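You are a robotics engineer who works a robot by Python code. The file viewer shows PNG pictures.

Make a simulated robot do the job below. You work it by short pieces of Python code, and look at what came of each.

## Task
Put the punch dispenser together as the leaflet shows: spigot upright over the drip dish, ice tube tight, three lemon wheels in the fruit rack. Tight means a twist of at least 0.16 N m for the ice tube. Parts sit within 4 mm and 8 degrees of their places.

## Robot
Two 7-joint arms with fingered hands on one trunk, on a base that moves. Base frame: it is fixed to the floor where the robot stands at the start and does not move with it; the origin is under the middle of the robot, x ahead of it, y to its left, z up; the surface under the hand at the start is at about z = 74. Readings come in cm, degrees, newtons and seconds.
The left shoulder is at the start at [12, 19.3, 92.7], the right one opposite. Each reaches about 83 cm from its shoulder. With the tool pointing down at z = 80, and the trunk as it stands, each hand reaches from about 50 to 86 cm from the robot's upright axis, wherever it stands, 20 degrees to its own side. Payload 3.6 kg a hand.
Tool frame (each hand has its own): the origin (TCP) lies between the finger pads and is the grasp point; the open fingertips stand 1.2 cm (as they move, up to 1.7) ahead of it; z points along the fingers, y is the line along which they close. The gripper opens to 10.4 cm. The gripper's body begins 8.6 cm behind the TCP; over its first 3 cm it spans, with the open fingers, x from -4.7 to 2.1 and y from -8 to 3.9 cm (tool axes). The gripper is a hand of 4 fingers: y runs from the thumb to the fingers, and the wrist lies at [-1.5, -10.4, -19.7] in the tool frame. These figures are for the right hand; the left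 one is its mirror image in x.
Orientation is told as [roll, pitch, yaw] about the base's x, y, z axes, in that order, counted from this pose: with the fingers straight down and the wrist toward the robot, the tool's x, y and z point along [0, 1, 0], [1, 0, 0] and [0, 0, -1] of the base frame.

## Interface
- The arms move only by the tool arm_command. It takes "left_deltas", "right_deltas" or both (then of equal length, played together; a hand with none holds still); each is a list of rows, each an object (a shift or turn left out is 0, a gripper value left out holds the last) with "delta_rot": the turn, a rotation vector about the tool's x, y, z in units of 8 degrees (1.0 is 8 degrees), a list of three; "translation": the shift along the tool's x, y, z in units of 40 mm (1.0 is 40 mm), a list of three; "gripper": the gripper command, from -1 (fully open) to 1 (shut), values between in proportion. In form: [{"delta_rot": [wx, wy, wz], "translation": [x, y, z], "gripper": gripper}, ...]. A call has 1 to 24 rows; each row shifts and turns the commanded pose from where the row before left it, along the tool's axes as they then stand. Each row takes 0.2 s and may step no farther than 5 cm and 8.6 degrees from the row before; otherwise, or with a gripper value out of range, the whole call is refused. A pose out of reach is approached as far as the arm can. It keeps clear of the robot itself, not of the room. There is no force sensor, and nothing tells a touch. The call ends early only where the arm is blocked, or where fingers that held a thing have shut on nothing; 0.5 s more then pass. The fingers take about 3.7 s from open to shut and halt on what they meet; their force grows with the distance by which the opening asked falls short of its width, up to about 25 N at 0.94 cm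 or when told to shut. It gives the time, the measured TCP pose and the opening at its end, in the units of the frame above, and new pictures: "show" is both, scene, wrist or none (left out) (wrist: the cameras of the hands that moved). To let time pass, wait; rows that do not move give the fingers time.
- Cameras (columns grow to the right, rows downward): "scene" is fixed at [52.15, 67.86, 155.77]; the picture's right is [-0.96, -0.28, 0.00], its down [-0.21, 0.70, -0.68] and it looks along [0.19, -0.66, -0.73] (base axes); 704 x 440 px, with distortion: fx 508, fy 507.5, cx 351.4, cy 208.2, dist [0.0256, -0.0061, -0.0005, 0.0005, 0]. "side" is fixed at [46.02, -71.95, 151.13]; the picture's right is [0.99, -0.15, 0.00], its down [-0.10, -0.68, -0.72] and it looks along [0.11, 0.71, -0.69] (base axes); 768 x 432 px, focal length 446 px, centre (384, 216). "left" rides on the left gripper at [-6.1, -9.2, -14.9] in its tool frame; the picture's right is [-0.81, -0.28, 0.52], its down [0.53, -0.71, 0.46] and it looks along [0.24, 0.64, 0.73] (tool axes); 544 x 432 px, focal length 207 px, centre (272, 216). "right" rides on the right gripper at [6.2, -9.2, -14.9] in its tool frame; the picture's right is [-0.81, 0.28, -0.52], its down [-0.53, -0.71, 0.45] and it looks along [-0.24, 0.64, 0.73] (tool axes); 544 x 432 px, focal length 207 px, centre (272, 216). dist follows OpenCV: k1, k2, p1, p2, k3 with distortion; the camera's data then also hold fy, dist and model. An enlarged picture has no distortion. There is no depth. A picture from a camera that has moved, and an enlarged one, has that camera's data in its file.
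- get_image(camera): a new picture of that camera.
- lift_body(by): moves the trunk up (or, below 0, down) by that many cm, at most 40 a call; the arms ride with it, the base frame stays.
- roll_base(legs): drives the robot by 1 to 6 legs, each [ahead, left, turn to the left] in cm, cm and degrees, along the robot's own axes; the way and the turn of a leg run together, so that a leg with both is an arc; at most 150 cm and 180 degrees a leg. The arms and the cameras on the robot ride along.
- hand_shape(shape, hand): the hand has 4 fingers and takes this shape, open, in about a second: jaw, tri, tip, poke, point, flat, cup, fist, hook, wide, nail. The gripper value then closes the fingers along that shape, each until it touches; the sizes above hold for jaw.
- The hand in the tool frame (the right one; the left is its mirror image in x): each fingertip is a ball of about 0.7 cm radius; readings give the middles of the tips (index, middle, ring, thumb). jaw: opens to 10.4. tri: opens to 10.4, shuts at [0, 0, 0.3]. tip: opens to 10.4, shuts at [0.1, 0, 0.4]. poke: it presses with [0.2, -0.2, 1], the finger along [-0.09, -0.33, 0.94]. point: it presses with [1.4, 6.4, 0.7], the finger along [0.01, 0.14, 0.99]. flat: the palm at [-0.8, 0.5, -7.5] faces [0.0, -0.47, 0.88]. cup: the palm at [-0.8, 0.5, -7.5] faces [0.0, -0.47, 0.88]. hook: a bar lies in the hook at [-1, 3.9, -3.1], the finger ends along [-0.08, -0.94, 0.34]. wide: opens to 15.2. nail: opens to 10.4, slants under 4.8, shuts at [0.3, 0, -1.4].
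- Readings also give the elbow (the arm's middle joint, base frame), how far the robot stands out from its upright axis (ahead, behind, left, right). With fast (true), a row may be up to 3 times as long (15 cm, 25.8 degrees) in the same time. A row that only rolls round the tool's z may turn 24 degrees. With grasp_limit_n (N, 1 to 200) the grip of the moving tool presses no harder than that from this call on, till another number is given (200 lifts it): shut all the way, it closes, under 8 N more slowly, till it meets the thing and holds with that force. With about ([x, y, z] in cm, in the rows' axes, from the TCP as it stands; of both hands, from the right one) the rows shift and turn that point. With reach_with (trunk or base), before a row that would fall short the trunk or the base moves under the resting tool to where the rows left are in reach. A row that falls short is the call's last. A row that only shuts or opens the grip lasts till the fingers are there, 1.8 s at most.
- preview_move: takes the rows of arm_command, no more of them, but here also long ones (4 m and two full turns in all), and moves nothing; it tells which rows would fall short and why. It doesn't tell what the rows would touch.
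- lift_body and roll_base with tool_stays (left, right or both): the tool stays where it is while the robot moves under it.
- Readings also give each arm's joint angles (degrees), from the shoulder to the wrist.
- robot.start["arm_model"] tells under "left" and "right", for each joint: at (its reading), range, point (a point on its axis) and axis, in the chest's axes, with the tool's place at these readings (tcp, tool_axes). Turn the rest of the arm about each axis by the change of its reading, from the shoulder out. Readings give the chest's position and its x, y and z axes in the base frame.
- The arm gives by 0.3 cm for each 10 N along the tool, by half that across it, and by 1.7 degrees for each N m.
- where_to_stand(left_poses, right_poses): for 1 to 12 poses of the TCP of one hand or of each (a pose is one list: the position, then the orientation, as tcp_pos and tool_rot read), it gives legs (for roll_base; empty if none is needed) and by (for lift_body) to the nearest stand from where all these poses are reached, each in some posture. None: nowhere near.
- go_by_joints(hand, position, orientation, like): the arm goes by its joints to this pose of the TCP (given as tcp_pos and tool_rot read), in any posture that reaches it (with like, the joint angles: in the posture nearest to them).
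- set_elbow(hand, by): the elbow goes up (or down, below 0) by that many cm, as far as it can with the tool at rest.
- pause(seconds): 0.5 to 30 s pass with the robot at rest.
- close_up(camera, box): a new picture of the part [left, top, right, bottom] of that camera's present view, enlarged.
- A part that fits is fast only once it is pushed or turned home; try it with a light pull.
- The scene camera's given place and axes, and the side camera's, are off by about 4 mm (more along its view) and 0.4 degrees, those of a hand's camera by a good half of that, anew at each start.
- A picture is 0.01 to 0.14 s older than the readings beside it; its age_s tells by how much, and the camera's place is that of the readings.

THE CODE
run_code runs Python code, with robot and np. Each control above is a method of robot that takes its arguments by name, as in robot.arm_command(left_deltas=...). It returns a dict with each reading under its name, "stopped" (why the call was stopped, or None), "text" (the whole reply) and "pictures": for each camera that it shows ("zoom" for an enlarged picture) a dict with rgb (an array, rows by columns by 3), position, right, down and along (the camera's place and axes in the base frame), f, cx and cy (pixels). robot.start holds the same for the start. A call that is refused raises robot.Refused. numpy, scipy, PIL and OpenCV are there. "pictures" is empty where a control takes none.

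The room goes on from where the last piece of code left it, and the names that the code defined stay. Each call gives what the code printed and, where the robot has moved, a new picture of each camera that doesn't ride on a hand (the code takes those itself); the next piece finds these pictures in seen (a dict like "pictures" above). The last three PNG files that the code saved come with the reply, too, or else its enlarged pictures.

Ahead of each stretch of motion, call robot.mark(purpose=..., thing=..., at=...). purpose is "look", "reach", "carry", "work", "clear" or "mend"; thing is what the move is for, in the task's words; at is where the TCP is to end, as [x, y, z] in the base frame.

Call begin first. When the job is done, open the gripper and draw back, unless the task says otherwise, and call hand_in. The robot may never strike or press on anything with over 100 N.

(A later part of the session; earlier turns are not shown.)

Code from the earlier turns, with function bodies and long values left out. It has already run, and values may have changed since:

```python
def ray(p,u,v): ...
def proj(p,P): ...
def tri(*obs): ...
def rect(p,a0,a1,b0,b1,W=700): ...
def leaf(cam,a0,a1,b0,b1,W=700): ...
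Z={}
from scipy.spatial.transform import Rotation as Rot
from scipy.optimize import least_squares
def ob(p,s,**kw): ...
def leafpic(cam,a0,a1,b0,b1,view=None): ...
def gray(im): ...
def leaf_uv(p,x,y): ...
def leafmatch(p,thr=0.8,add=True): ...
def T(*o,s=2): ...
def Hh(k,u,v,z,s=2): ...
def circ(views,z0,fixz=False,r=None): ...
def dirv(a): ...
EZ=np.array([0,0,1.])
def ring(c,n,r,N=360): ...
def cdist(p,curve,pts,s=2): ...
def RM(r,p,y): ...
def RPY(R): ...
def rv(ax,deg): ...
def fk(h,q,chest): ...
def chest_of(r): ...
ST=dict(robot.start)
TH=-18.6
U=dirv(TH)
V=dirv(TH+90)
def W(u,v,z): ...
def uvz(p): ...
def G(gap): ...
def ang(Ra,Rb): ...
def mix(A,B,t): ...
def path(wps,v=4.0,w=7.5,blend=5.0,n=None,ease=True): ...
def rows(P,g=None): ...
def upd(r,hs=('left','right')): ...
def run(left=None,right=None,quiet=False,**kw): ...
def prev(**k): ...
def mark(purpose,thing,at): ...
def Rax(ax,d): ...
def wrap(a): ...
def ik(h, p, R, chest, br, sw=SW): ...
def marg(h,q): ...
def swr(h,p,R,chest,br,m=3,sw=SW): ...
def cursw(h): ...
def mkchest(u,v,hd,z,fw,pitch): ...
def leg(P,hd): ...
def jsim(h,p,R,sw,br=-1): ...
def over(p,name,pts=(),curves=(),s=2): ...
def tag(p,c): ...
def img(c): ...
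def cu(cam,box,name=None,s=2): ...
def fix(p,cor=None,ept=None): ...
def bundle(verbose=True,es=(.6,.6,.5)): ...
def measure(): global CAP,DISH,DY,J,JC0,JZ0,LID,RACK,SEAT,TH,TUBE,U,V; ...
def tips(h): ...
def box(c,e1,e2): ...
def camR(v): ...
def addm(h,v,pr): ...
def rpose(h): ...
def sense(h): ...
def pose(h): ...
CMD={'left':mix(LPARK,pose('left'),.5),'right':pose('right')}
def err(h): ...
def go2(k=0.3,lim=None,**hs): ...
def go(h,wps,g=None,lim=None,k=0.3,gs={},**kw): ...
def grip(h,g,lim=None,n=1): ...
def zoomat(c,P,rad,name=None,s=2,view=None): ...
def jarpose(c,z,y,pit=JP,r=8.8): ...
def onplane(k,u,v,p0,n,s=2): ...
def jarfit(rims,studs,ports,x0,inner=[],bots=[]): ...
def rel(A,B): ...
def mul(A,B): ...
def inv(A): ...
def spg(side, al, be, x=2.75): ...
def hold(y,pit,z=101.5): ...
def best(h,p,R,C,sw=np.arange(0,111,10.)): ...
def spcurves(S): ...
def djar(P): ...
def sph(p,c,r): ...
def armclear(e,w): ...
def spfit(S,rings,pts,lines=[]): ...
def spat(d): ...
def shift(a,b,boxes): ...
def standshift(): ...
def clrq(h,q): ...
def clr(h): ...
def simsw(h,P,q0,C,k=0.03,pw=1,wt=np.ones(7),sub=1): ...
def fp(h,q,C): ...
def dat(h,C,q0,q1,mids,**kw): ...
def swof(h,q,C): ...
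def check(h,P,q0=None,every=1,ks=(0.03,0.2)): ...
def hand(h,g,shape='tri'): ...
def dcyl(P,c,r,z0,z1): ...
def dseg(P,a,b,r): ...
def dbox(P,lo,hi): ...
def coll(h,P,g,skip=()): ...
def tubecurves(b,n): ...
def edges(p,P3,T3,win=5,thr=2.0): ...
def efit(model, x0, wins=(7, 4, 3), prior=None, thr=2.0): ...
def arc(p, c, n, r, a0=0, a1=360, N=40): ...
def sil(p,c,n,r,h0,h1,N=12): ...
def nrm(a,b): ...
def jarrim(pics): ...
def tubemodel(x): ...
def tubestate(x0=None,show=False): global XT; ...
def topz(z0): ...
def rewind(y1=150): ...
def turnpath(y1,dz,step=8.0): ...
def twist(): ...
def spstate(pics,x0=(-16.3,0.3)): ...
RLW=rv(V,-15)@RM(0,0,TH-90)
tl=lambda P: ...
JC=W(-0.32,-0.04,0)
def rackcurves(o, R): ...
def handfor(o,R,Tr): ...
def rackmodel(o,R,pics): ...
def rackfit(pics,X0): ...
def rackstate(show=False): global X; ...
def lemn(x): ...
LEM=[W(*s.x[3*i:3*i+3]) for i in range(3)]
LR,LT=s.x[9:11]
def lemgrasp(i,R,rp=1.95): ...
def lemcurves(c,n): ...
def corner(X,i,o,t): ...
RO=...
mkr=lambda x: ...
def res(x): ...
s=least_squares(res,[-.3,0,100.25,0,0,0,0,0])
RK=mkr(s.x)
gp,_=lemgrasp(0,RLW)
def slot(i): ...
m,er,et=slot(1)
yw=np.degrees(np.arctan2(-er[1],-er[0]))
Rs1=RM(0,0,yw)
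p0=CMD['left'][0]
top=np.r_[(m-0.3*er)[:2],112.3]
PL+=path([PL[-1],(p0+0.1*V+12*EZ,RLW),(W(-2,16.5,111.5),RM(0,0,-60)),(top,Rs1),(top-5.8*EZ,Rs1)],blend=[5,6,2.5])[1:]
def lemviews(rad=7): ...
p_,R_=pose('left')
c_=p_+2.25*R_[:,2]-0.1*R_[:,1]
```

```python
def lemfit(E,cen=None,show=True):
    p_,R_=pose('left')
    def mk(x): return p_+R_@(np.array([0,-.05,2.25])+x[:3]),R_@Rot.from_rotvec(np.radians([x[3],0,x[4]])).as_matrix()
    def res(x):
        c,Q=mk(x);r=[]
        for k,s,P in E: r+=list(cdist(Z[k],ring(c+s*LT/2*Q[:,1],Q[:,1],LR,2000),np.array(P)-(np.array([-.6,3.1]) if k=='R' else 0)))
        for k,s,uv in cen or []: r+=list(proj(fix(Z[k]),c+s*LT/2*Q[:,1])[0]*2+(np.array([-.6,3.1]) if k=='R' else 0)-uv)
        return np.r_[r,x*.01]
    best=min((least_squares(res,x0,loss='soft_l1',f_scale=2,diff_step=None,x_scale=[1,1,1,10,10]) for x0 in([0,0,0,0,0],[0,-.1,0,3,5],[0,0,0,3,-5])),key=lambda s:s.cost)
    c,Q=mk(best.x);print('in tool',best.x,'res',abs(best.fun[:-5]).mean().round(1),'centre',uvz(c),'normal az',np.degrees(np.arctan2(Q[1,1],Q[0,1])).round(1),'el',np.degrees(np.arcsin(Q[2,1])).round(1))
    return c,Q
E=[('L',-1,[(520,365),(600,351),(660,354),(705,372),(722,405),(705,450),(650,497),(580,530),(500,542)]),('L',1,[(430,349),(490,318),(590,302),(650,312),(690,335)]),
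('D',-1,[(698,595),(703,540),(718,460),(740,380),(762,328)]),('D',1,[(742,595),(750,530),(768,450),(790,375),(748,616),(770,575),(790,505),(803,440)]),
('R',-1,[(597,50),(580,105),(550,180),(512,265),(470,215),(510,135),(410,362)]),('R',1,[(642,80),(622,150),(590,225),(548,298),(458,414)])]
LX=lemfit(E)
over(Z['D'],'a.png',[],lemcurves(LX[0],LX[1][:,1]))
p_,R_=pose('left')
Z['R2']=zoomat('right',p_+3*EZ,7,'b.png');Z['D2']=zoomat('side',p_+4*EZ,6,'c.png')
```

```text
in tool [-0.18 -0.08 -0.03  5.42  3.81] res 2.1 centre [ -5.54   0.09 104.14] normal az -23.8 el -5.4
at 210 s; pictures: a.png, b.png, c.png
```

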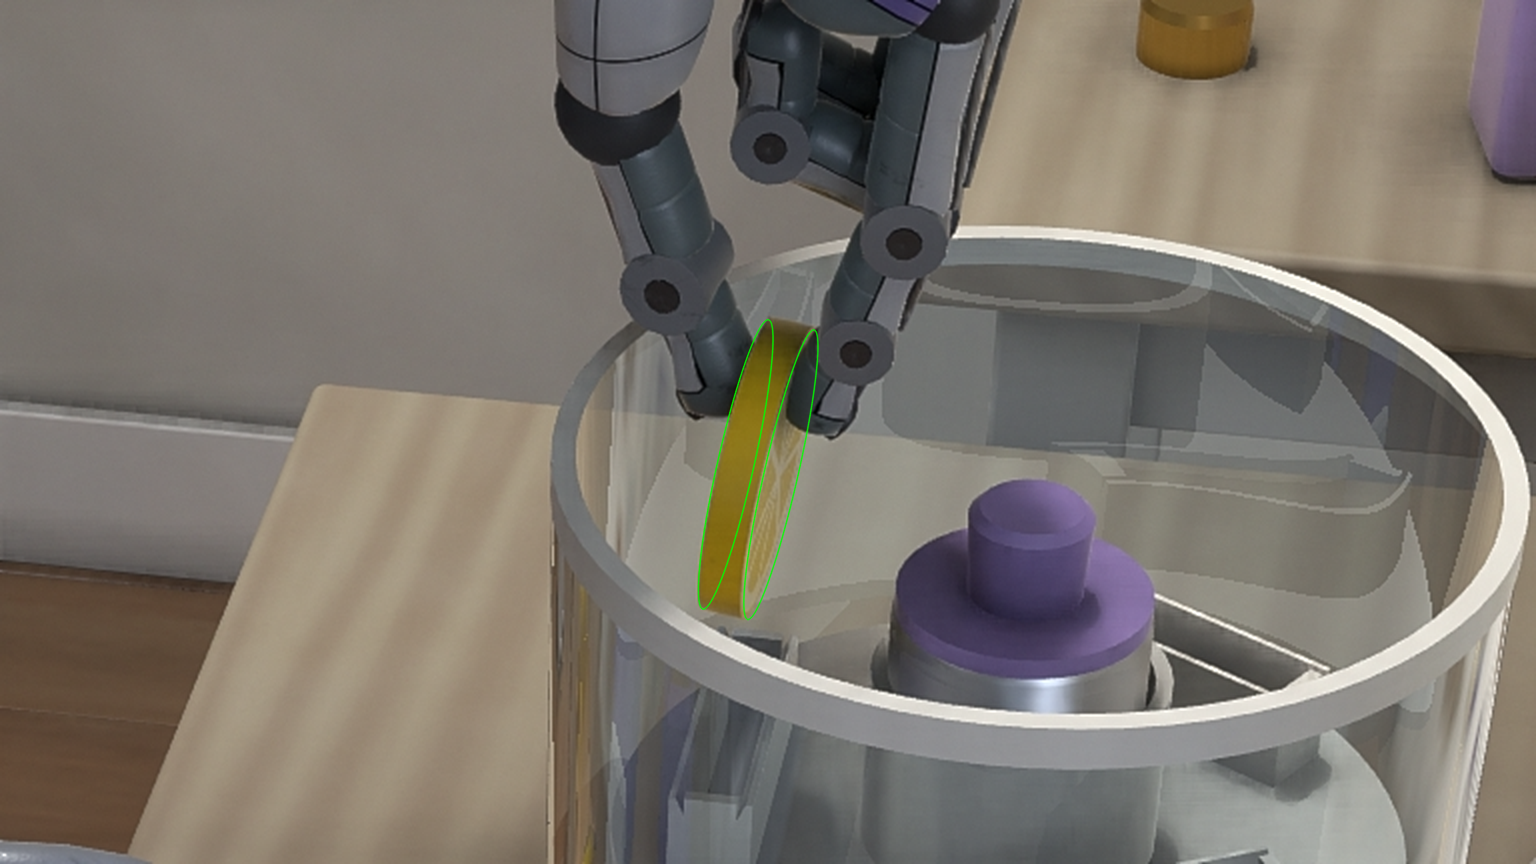

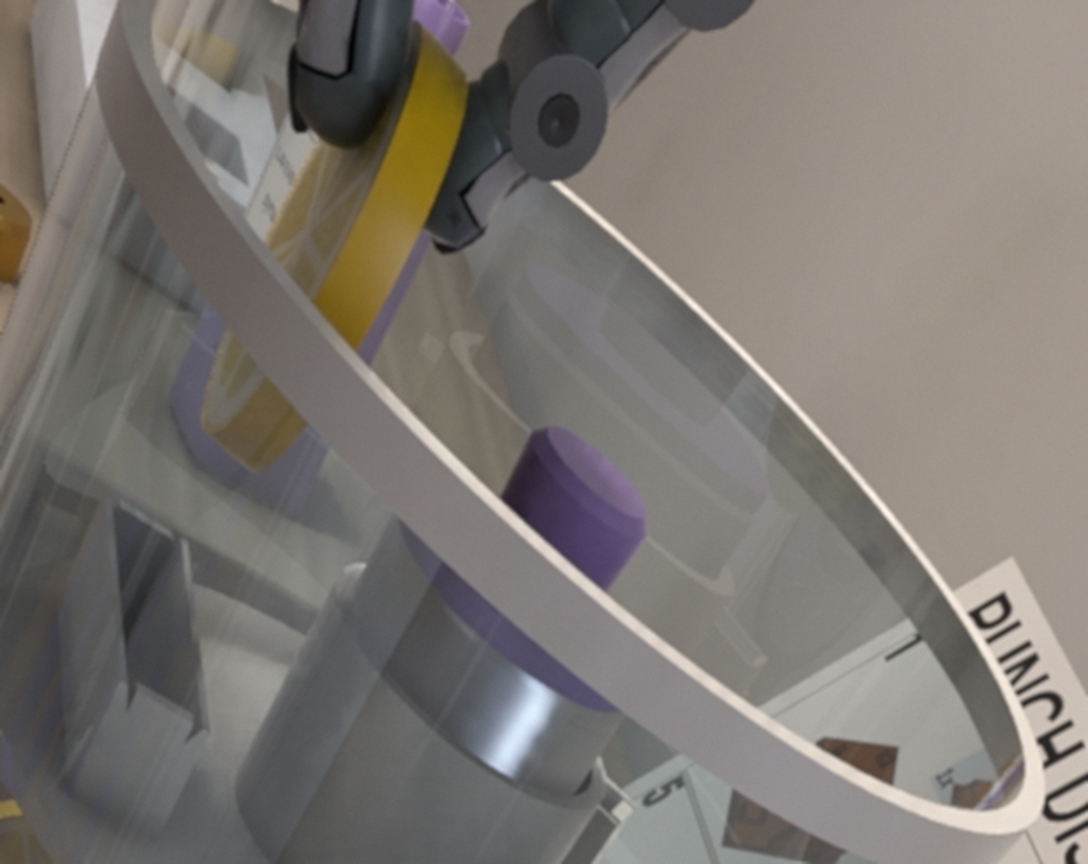

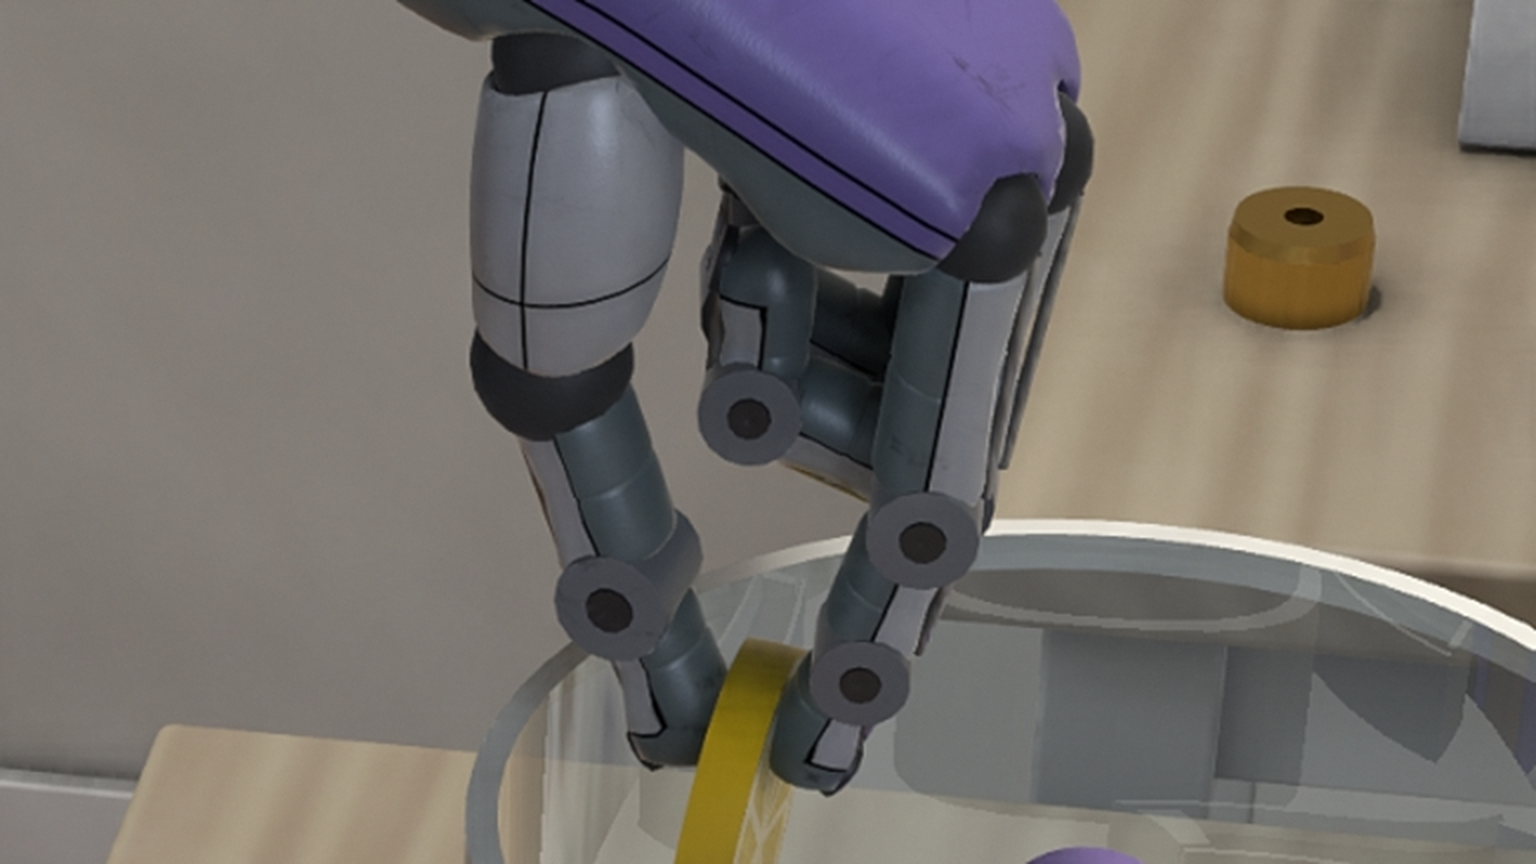

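```python
tl=lambda P:(np.array(P)-p_)@R_
for nm,o in (('iDIP',[('L',466,233),('D',855,354),('R',720,106)]),('iPIP',[('L',376,107),('D',903,243)]),('tIP',[('L',512,437),('D',661,296)])):
    r=T(*o);print(nm,tl(r[0]),r[1])
def atx(k,u,v,x):
    o,d=ray(fix(Z[k]),u/2,v/2);o=tl(o);d=d@R_;return o+d*(x-o[0])/d[0]
for nm,a in dict(mDIP=('D2',749,417,0.4),tMCP=('D2',552,360,-0.3),tMCPedge=('D2',471,360,-0.3),tIPedge=('D2',555,606,-0.95),tIPc=('D2',608,609,-.95),tIPfar=('D2',650,555,0.6),iDIPedge=('D2',909,685,-1.15),iPIPedge=('D2',978,543,-1.7),tmeta=('D2',471,200,-0.3),mPIPedge=('D2',997,500,0.6),tnail=('D2',628,742,0),inail=('D2',863,765,-.2)).items(): print(nm,atx(*a))
```

```text
iDIP [-1.15  1.67 -0.86] [0.02, 0.05, 0.04]
iPIP [-1.47  2.42 -3.35] [0.01, 0.01]
tIP [-1.08 -1.97 -1.63] [0.03, 0.03]
mDIP [ 0.4  -0.28 -3.99]
tMCP [-0.3  -2.97 -4.91]
tMCPedge [-0.3 -4.1 -4.8]
tIPedge [-0.95 -2.73 -1.56]
tIPc [-0.95 -1.97 -1.59]
tIPfar [ 0.6  -1.63 -1.66]
iDIPedge [-1.15  2.36 -1.  ]
iPIPedge [-1.7   3.22 -3.53]
tmeta [-0.3  -4.14 -7.1 ]
mPIPedge [ 0.6   3.23 -3.  ]
tnail [ 0.   -1.77  0.98]
inail [-0.2   1.68  0.86]
at 210 s; pictures: none, as the robot has not moved
```

```python
def tiphand(op=0.0):
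    # spheres (x,y,z,r) of the left hand in shape tip; op = extra opening of each tip
    S=[]
    def seg(a,b,r0,r1,n=5): S.extend([(*(np.array(a)*(1-t)+np.array(b)*t),r0*(1-t)+r1*t) for t in np.linspace(0,1,n)])
    def cyl(a,b,r):
        a,b=np.array(a),np.array(b)
        for t in(0,.5,1): S.extend([(*q,0) for q in ring(a+(b-a)*t,(b-a)/np.linalg.norm(b-a),r,16)])
    ti=(-.2,-1.8-.9*op,-1.65);tm=(-.3,-2.97-.4*op,-4.9);idp=(-.42,1.67+.9*op,-.93);ip=(-.66,2.42+.5*op,-3.42)
    seg((-.04,-.92-op,.28),ti,.78,.7);seg(ti,tm,.7,.85);seg(tm,(-.3,-2.7,-7.1),1.12,1.45);seg((-.3,-2.7,-7.1),(-.3,-3.2,-10),1.45,1.2)
    cyl((-1.05,-1.97-.9*op,-1.63),(.6,-1.63-.9*op,-1.66),.76)
    seg((-.23,.85+op,.47),idp,.7,.62);seg(idp,ip,.65,.72);seg(ip,(-1.2,2.5,-7.7),.75,.9)
    cyl((-1.15,idp[1],-.86),(.3,idp[1],-1),.68);cyl((-1.47,ip[1],-3.35),(.15,ip[1],-3.5),.77)
    cyl((.4,-.28,-4),(1.8,-.28,-4),.7);cyl((.4,2.4,-3.2),(2,2.4,-3.2),.8);seg((1.1,-.28,-4+1.5*op),(1.2,2.4,-3.2),.72,.75)
    seg((2.7,-.6,-4.6+1.5*op),(3.3,1.7,-3.7),.85,1.0)
    S+=[(x,y,z,2.) for x in(-.2,2.7) for y,z in((1.5,-8.8),(-1,-10.8),(-3.5,-12.5))]
    return np.array(S)
def inclear(X,op):
    S=tiphand(op);P=X[0]+S[:,:3]@X[1].T;r=np.linalg.norm(P[:,:2]-JC[:2],axis=1);z=P[:,2]
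    sd=lambda a,b:np.hypot(np.maximum(a,0),np.maximum(b,0))+np.minimum(np.maximum(a,b),0)
    return [round(float((d-S[:,3]).min()),2) for d in(sd(abs(r-8.79)-.26,z-105),sd(r-2.48,z-102.2),sd(r-1.2,z-104.0))]
def lemtarget(i,depth,lean,outer=True,spin=0):
    m,er,et=slot(i);n=-er if outer else er
    Q=np.stack([np.cross(n,-EZ),n,-EZ],1);Q=Rot.from_matrix(Q).as_matrix();Lr=rv(et,-lean)
    piv=m-max(depth,0)/2*EZ
    return piv+Lr@EZ*(LR-depth+max(depth,0)/2),Lr@rv(er,spin)@Q
TLm=rel(pose('left'),LX)
for outer in(True,False):
    print('thumb outer' if outer else 'thumb inner')
    for depth in(1.9,1.6,1.3,1.0,.7):
        print(depth,{l:inclear(mul(lemtarget(1,depth,l,outer),inv(TLm)),.55) for l in((0,3,5,7,9) if outer else(-4,-2,0,2,4))})
for sp in(-30,-15,15,30): print('inner spin',sp,{(d,l):inclear(mul(lemtarget(1,d,l,False,sp),inv(TLm)),.55) for d in(1.6,1.3) for l in(-2,0)})
```

```text
thumb outer
1.9 {0: [-0.75, 0.5, 1.37], 3: [-0.38, 0.23, 1.03], 5: [-0.13, 0.06, 0.81], 7: [0.13, -0.12, 0.55], 9: [0.4, -0.28, 0.3]}
1.6 {0: [-0.66, 0.61, 1.43], 3: [-0.29, 0.36, 1.07], 5: [-0.03, 0.18, 0.83], 7: [0.24, 0.01, 0.6], 9: [0.51, -0.17, 0.37]}
1.3 {0: [-0.42, 0.72, 1.46], 3: [-0.07, 0.46, 1.14], 5: [0.16, 0.29, 0.91], 7: [0.4, 0.11, 0.66], 9: [0.63, -0.06, 0.42]}
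1.0 {0: [-0.42, 0.82, 1.51], 3: [-0.06, 0.57, 1.17], 5: [0.19, 0.41, 0.95], 7: [0.44, 0.24, 0.73], 9: [0.65, 0.08, 0.51]}
0.7 {0: [-0.34, 0.93, 1.53], 3: [0.02, 0.69, 1.22], 5: [0.24, 0.54, 1.01], 7: [0.45, 0.37, 0.78], 9: [0.67, 0.2, 0.55]}
thumb inner
1.9 {-4: [-0.33, 0.5, 1.1], -2: [-0.12, 0.33, 0.85], 0: [0.12, 0.15, 0.59], 2: [0.37, -0.03, 0.34], 4: [0.62, -0.21, 0.08]}
1.6 {-4: [-0.29, 0.6, 1.17], -2: [-0.04, 0.42, 0.93], 0: [0.21, 0.25, 0.69], 2: [0.47, 0.07, 0.45], 4: [0.74, -0.11, 0.22]}
1.3 {-4: [-0.22, 0.73, 1.28], -2: [0.04, 0.57, 1.03], 0: [0.3, 0.41, 0.79], 2: [0.53, 0.23, 0.54], 4: [0.75, 0.06, 0.3]}
1.0 {-4: [-0.17, 0.84, 1.37], -2: [0.06, 0.68, 1.15], 0: [0.31, 0.51, 0.93], 2: [0.55, 0.34, 0.69], 4: [0.77, 0.17, 0.44]}
0.7 {-4: [-0.13, 0.97, 1.45], -2: [0.13, 0.82, 1.23], 0: [0.37, 0.66, 1.0], 2: [0.57, 0.5, 0.77], 4: [0.78, 0.33, 0.54]}
inner spin -30 {(1.6, -2): [-1.05, 0.55, 1.21], (1.6, 0): [-1.18, 0.39, 1.03], (1.3, -2): [-1.04, 0.62, 1.21], (1.3, 0): [-1.18, 0.46, 1.03]}
inner spin -15 {(1.6, -2): [-0.8, 0.44, 1.01], (1.6, 0): [-0.62, 0.27, 0.82], (1.3, -2): [-0.79, 0.58, 1.02], (1.3, 0): [-0.6, 0.41, 0.82]}
inner spin 15 {(1.6, -2): [-0.2, 0.46, 1.19], (1.6, 0): [-0.15, 0.29, 0.99], (1.3, -2): [-0.19, 0.59, 1.25], (1.3, 0): [0.06, 0.41, 1.03]}
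inner spin 30 {(1.6, -2): [-0.78, 0.58, 1.5], (1.6, 0): [-0.56, 0.43, 1.33], (1.3, -2): [-0.71, 0.64, 1.5], (1.3, 0): [-0.52, 0.48, 1.33]}
at 210 s; pictures: none, as the robot has not moved
```

```python
def lemgo(i,depth,lean,outer,n=5,k=0.3,corr=0):
    X=mul(lemtarget(i,depth,lean,outer),inv(TLm));go('left',[(X[0]+corr,X[1])],n=n,k=k)
def lemshow(i,ks='LRD',rad=4.5):
    c,Q=mul(pose('left'),TLm);m,er,et=slot(i);P_=(c+m)/2
    for k,n in zip(ks,'abc'):
        Z[k]=zoomat({'L':'left','R':'right','D':'side','S':'scene'}[k],P_,rad+(1 if k in 'LR' else 0));over(Z[k],n+'.png',[],lemcurves(c,Q[:,1])+[rackcurves(*RK)[3+i]])
    lemrel(i,(c,Q))
def lemrel(i,X):
    c,Q=X;m,er,et=slot(i);n=Q[:,1]*np.sign(Q[:,1]@er);dn=-EZ+n*n[2];b=c+LR*dn/np.linalg.norm(dn)-m
    print('bottom: radial %.2f tangential %.2f height %.2f | yaw %.1f lean %.1f'%(b@er,b@et,b[2],np.degrees(n@et),np.degrees(n[2])))
lemgo(1,-0.35,5.5,True,n=6)
lemshow(1);print(ST['left_fingertips'],inclear(pose('left'),0))
```

```text
["left joints allow a turn about the tool's z of: [240.0, -90.0]"]
left [ 64.1    8.07 104.09] uvz [ -5.36   0.21 104.09] [  0.04   0.01 -15.86] gap 0.18 err [-0.06  0.01  0.04] [-0.15 -0.01 -0.09] 
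  q [110.0, 13.4, -94.3, 122.7, 52.2, -92.6, 100.3] elb [-15.44  30.02 125.64] rows 6 t 211.7
bottom: radial 0.02 tangential 0.01 height 0.39 | yaw -0.1 lean 5.4
[[-0.23, 0.85, 0.47], [0.9, -0.19, -5.9], [2.47, -0.43, -6.59], [-0.19, -1.07, 0.37]] [0.95, 1.51, 1.7]
at 212 s; pictures: scene, side, a.png, b.png, c.png
```

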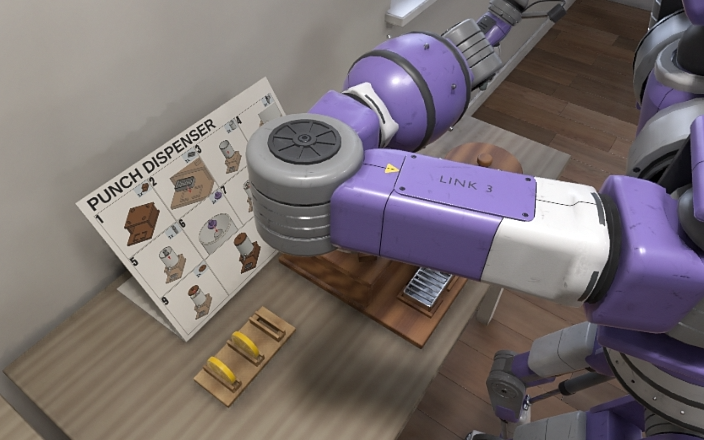

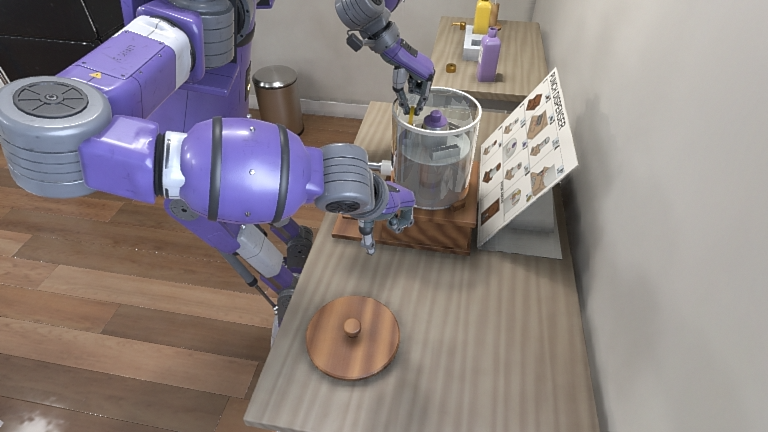

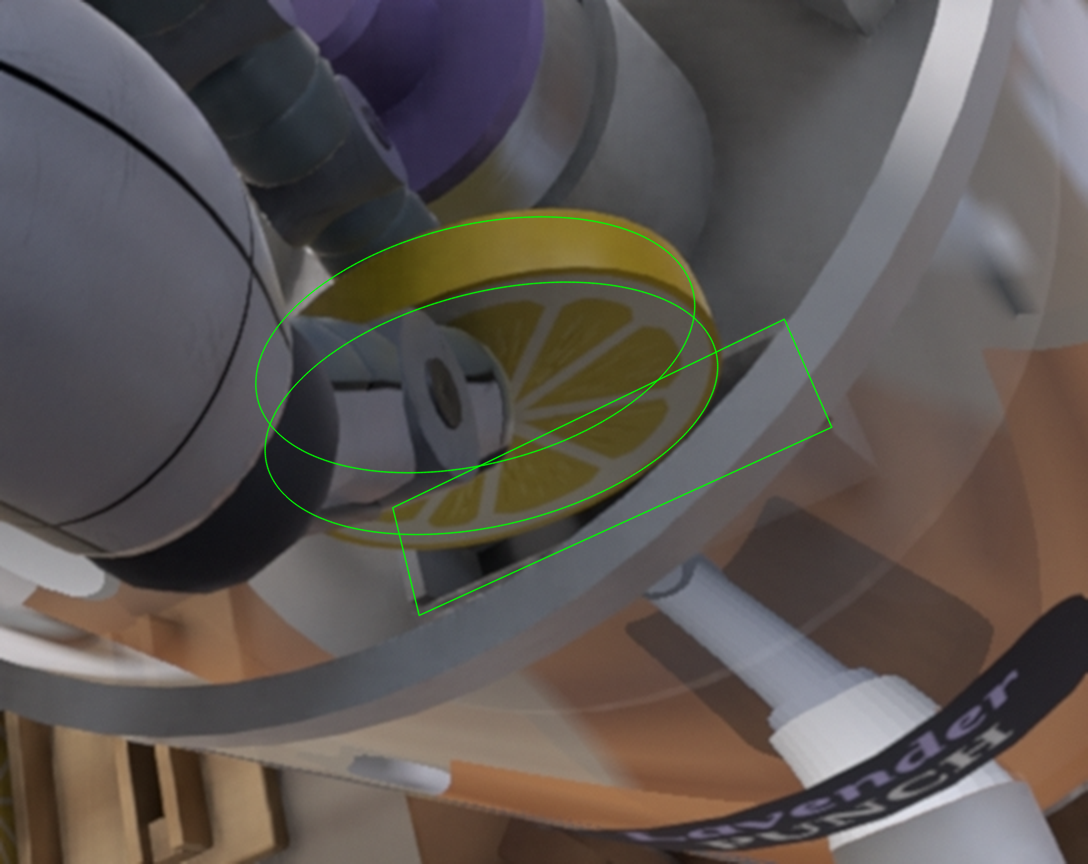

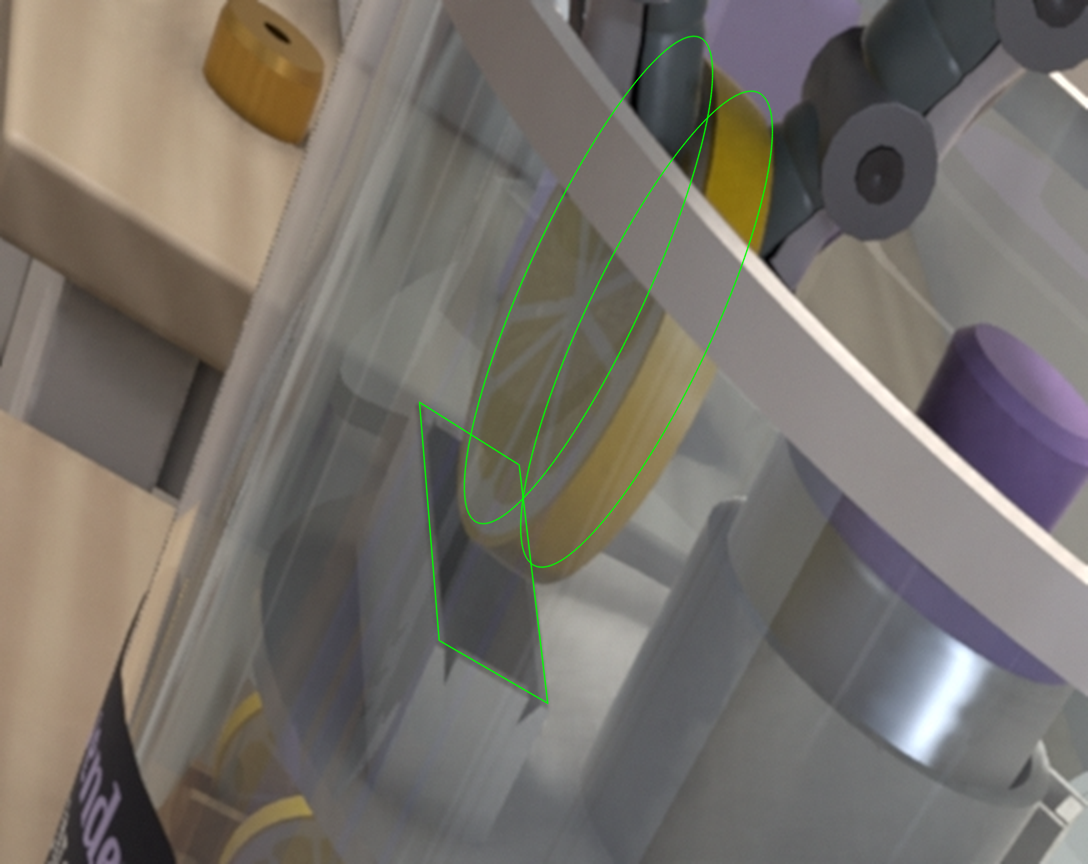

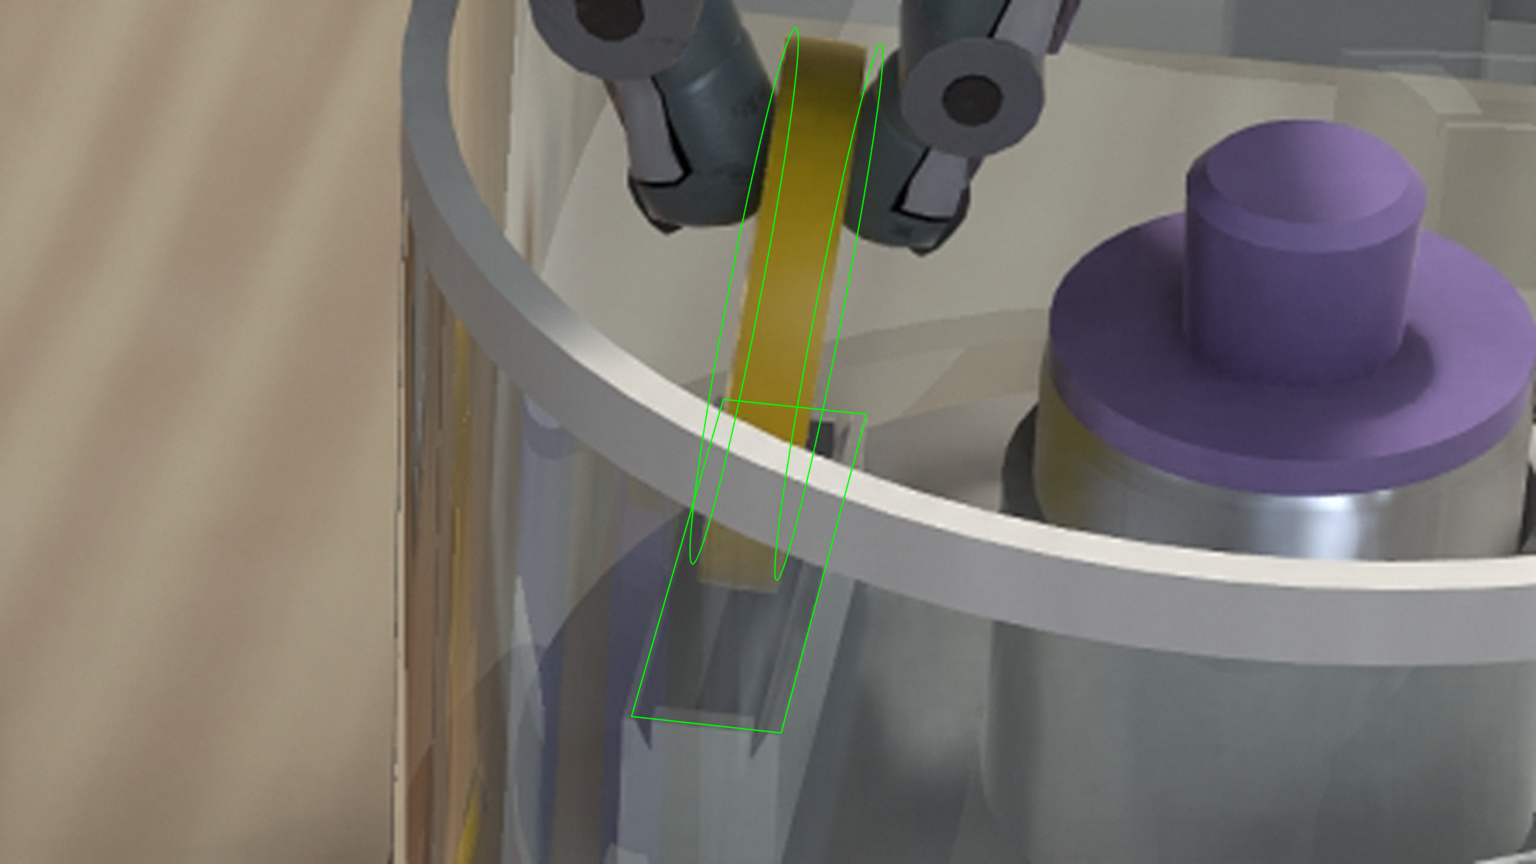

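```python
E=[('L',-1,[(420,305),(500,279),(580,269),(660,281),(705,315),(718,360),(690,430),(620,490),(520,533),(420,549),(345,542)]),('L',1,[(330,281),(400,243),(480,217),(560,209),(630,220),(680,252)]),
('D',-1,[(785,45),(765,180),(745,300),(727,400),(703,545),(699,580)]),('D',1,[(867,55),(850,180),(830,300),(810,420),(783,560)]),
('R',-1,[(716,110),(706,185),(665,315),(620,410),(560,500),(510,538),(470,525),(459,480),(475,390),(520,270),(562,192)]),('R',1,[(773,150),(763,240),(718,372),(670,465),(615,545),(560,582)])]
LT=0.84
LX=lemfit(E);lemrel(1,LX);TLm=rel(pose('left'),LX)
for depth in(1.6,1.3,1.0): print(depth,{l:inclear(mul(lemtarget(1,depth,l,True),inv(TLm)),.55) for l in(3,4,5,6,7)})
over(Z['D'],'a.png',[],lemcurves(LX[0],LX[1][:,1]))
```

```text
in tool [-0.21 -0.06  0.11  6.41 -0.68] res 2.6 centre [ -5.45  -0.   101.73] normal az -15.2 el -6.4
bottom: radial 0.05 tangential 0.07 height 0.26 | yaw 4.4 lean 6.4
1.6 {3: [-0.33, 0.49, 1.25], 4: [-0.2, 0.4, 1.13], 5: [-0.08, 0.32, 1.01], 6: [0.05, 0.23, 0.89], 7: [0.18, 0.15, 0.77]}
1.3 {3: [-0.19, 0.6, 1.28], 4: [-0.07, 0.52, 1.17], 5: [0.05, 0.44, 1.06], 6: [0.17, 0.35, 0.95], 7: [0.29, 0.27, 0.85]}
1.0 {3: [-0.15, 0.7, 1.33], 4: [-0.03, 0.62, 1.22], 5: [0.1, 0.54, 1.1], 6: [0.21, 0.45, 0.99], 7: [0.31, 0.37, 0.87]}
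at 212 s; pictures: a.png
```

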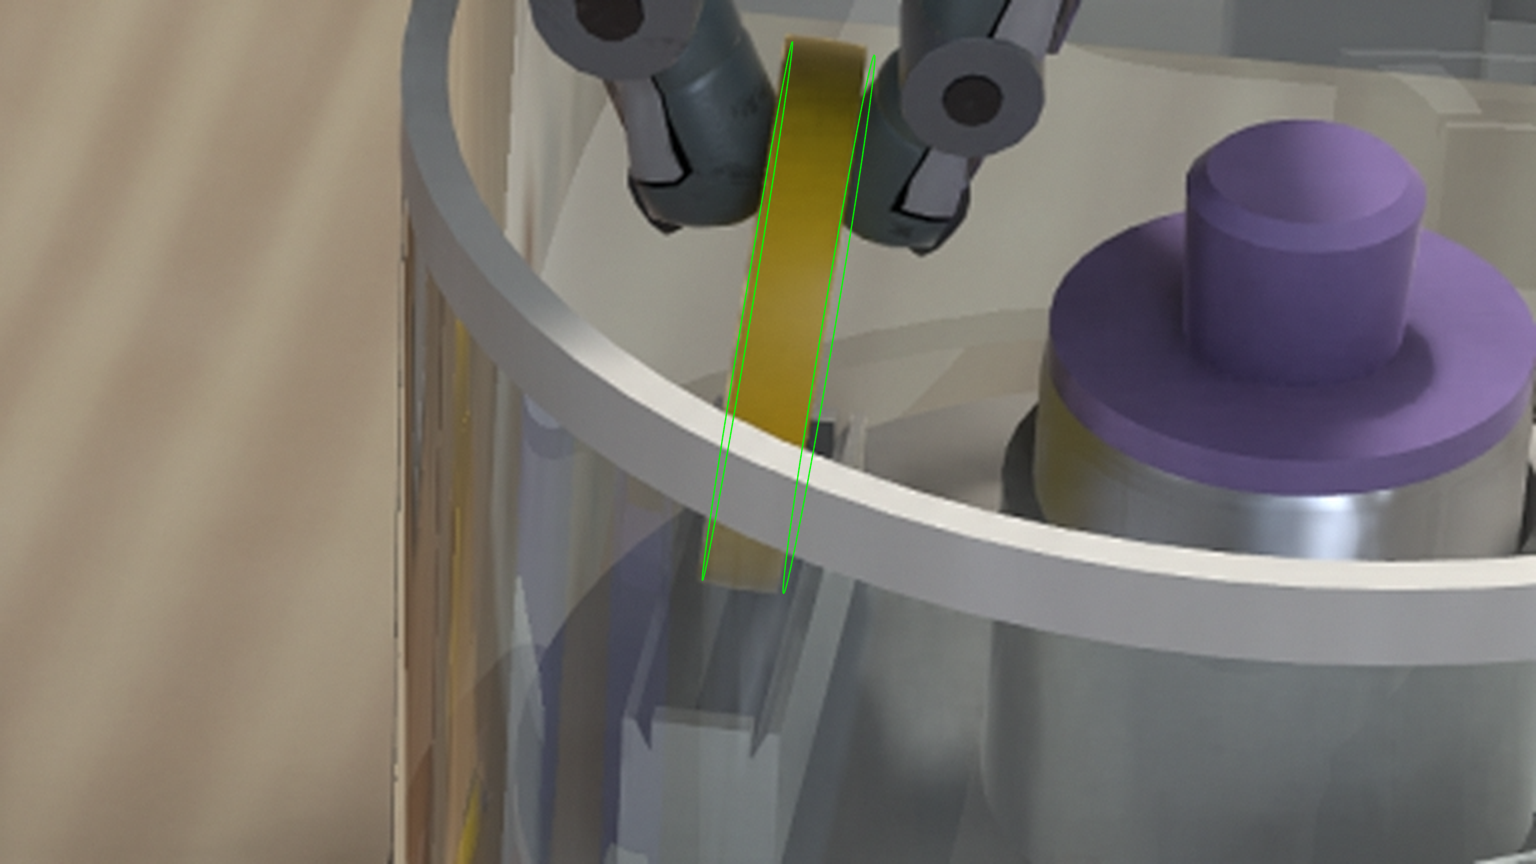

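```python
LT=0.8
A_=mul(lemtarget(1,0.1,6.3,True),inv(TLm));B_=mul(lemtarget(1,1.35,6.3,True),inv(TLm))
go('left',[A_,B_],n=7,blend=0.5)
lemshow(1);print(ST['left_fingertips'],inclear(pose('left'),0),inclear(pose('left'),.55))
```

```text
["left joints allow a turn about the tool's z of: [240.0, -90.0]"]
left [ 64.06   8.1  102.65] uvz [ -5.4    0.23 102.65] [ -0.27  -0.27 -20.14] gap 0.18 err [-0.02 -0.01  0.16] [-0.26 -0.06  0.11] 
  q [108.3, 15.2, -96.0, 123.6, 49.0, -88.9, 97.0] elb [-15.97  30.64 124.69] rows 7 t 213.6
bottom: radial 0.08 tangential 0.03 height -1.19 | yaw 0.1 lean 6.1
[[-0.23, 0.85, 0.47], [0.9, -0.19, -5.9], [2.47, -0.43, -6.59], [-0.19, -1.07, 0.37]] [0.61, 0.85, 1.37] [0.18, 0.39, 0.96]
at 214 s; pictures: scene, side, a.png, b.png, c.png
```

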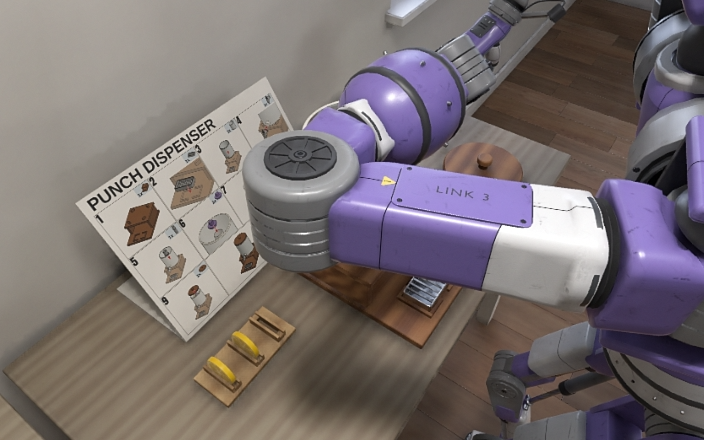

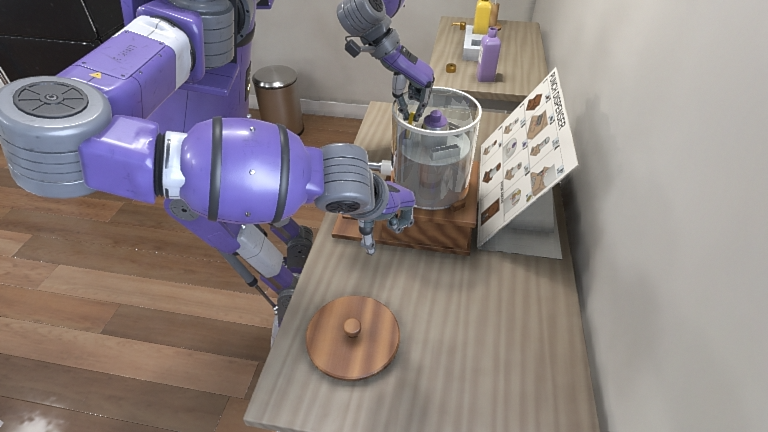

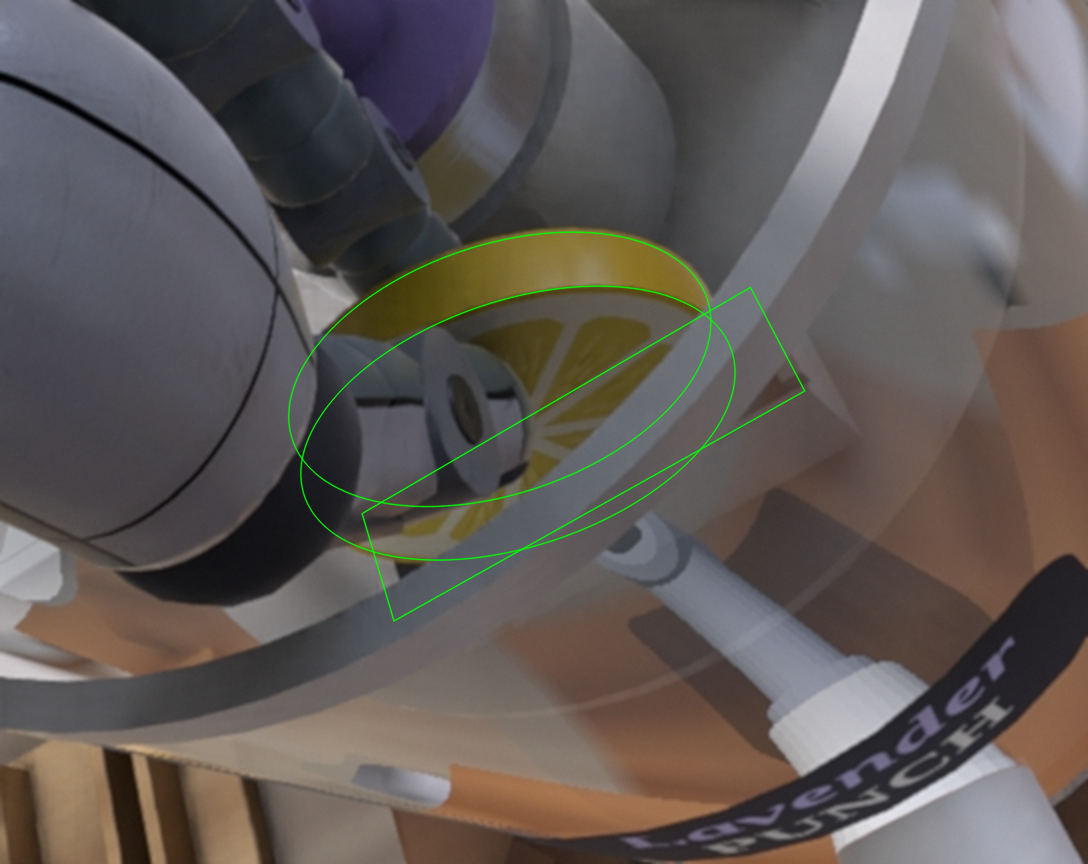

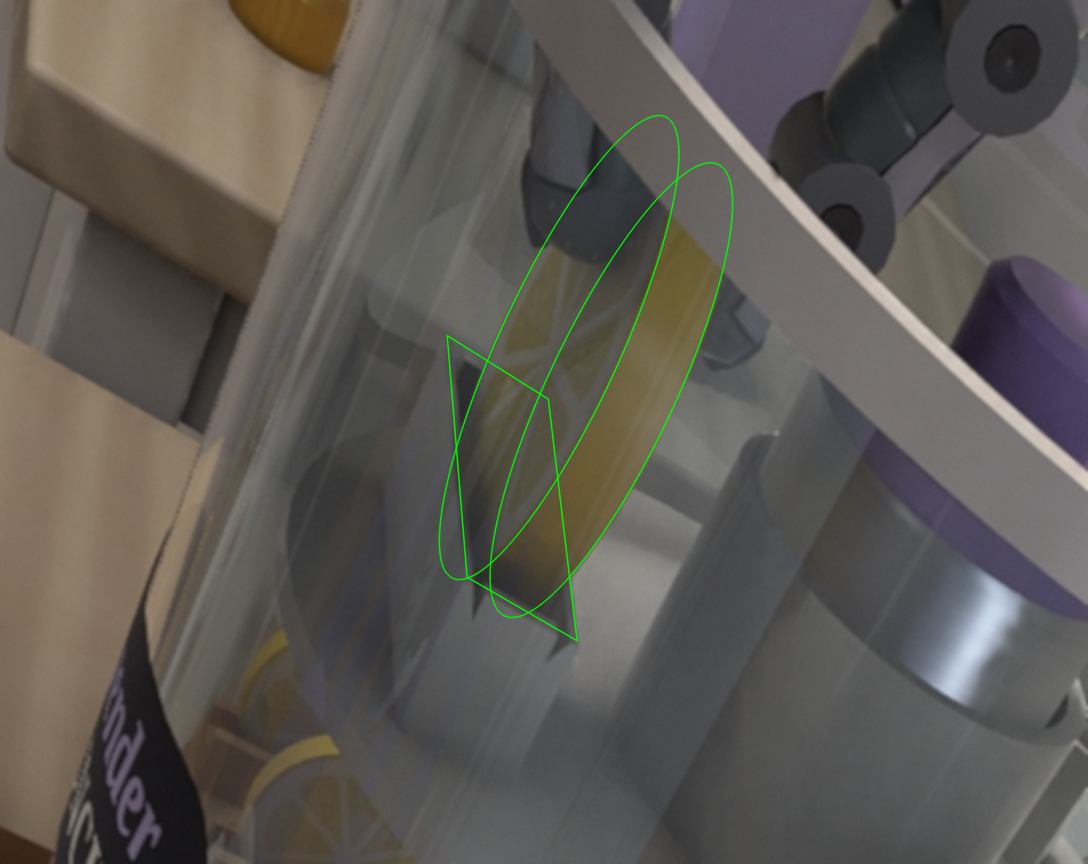

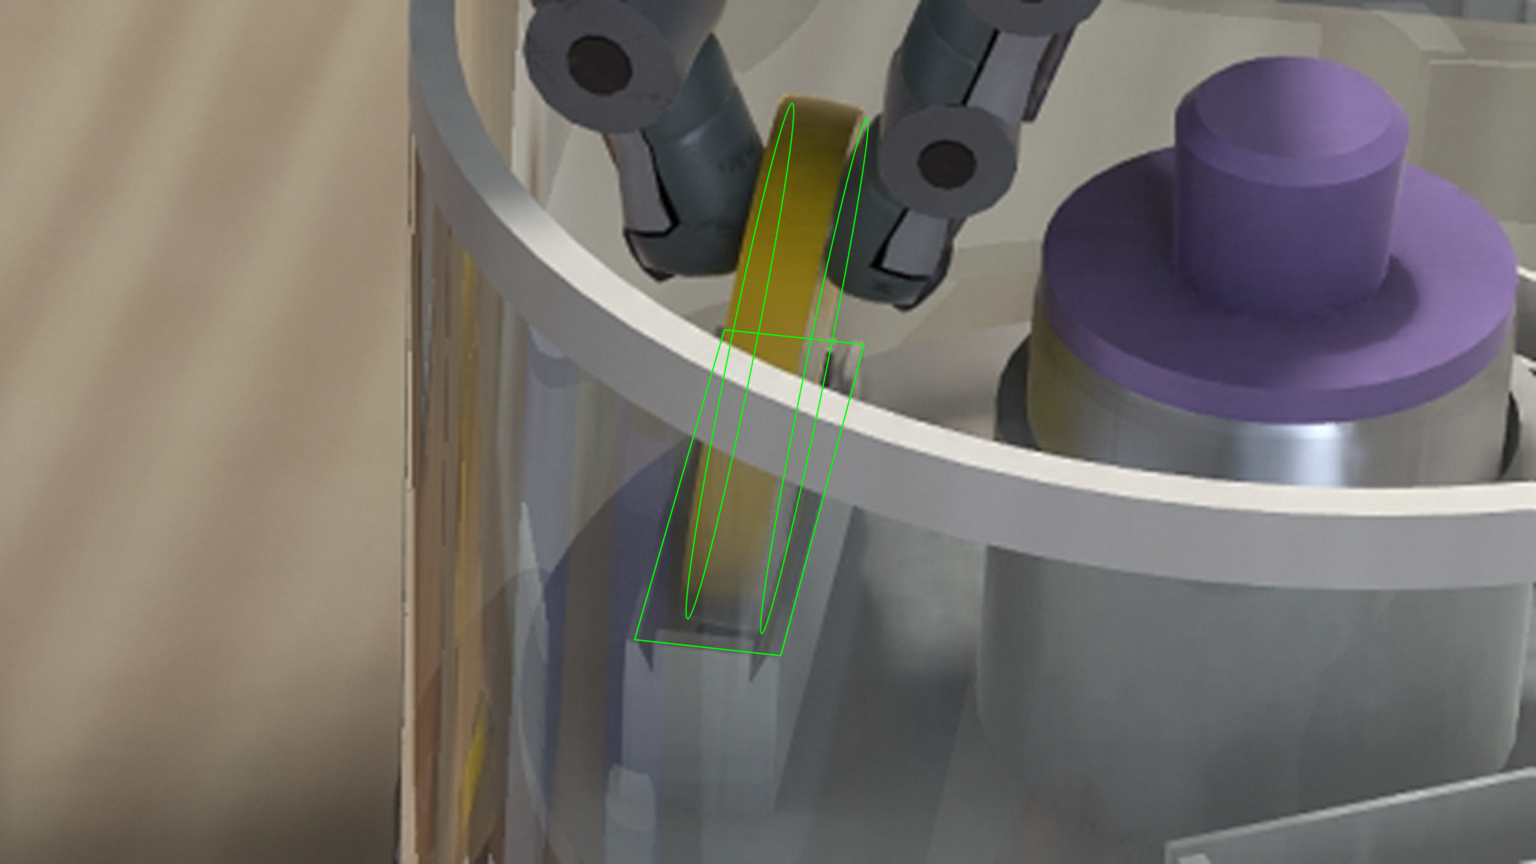

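```python
m,er,et=slot(1);p0,R0_=CMD['left']
go2(left=dict(P=[(p0,R0_),(p0-0.15*EZ-0.08*er,R0_),(p0-0.2*EZ-0.13*er,R0_),(p0-0.2*EZ-0.13*er,R0_)],gs={2:G(1.27)}))
print(ST['left_fingertips'])
def seatshow(i,ks='RD',rad=4.5):
    m,er,et=slot(i);c=m+(LR-1.94)*EZ
    for k,n in zip(ks,'abc'):
        Z[k]=zoomat({'L':'left','R':'right','D':'side','S':'scene'}[k],c+.5*EZ,rad+(1 if k in 'LR' else 0));over(Z[k],n+'.png',[],lemcurves(c,er)+[rackcurves(*RK)[3+i]])
seatshow(1)
```

```text
["left joints allow a turn about the tool's z of: [240.0, -90.0]"]
left [ 64.27   8.06 102.4 ] uvz [ -5.19   0.26 102.4 ] [ -0.28  -0.24 -20.11] gap 1.34 err [ 0.07 -0.    0.06] [-0.19 -0.    0.11] 
  q [108.1, 15.2, -96.2, 123.2, 48.6, -88.6, 96.8] elb [-15.57  30.84 124.94] rows 3 t 215.5
[[0.01, 1.27, 0.39], [0.84, -0.36, -5.08], [2.44, -0.71, -5.68], [-0.05, -1.42, 0.31]]
at 215 s; pictures: scene, side, a.png, b.png
```

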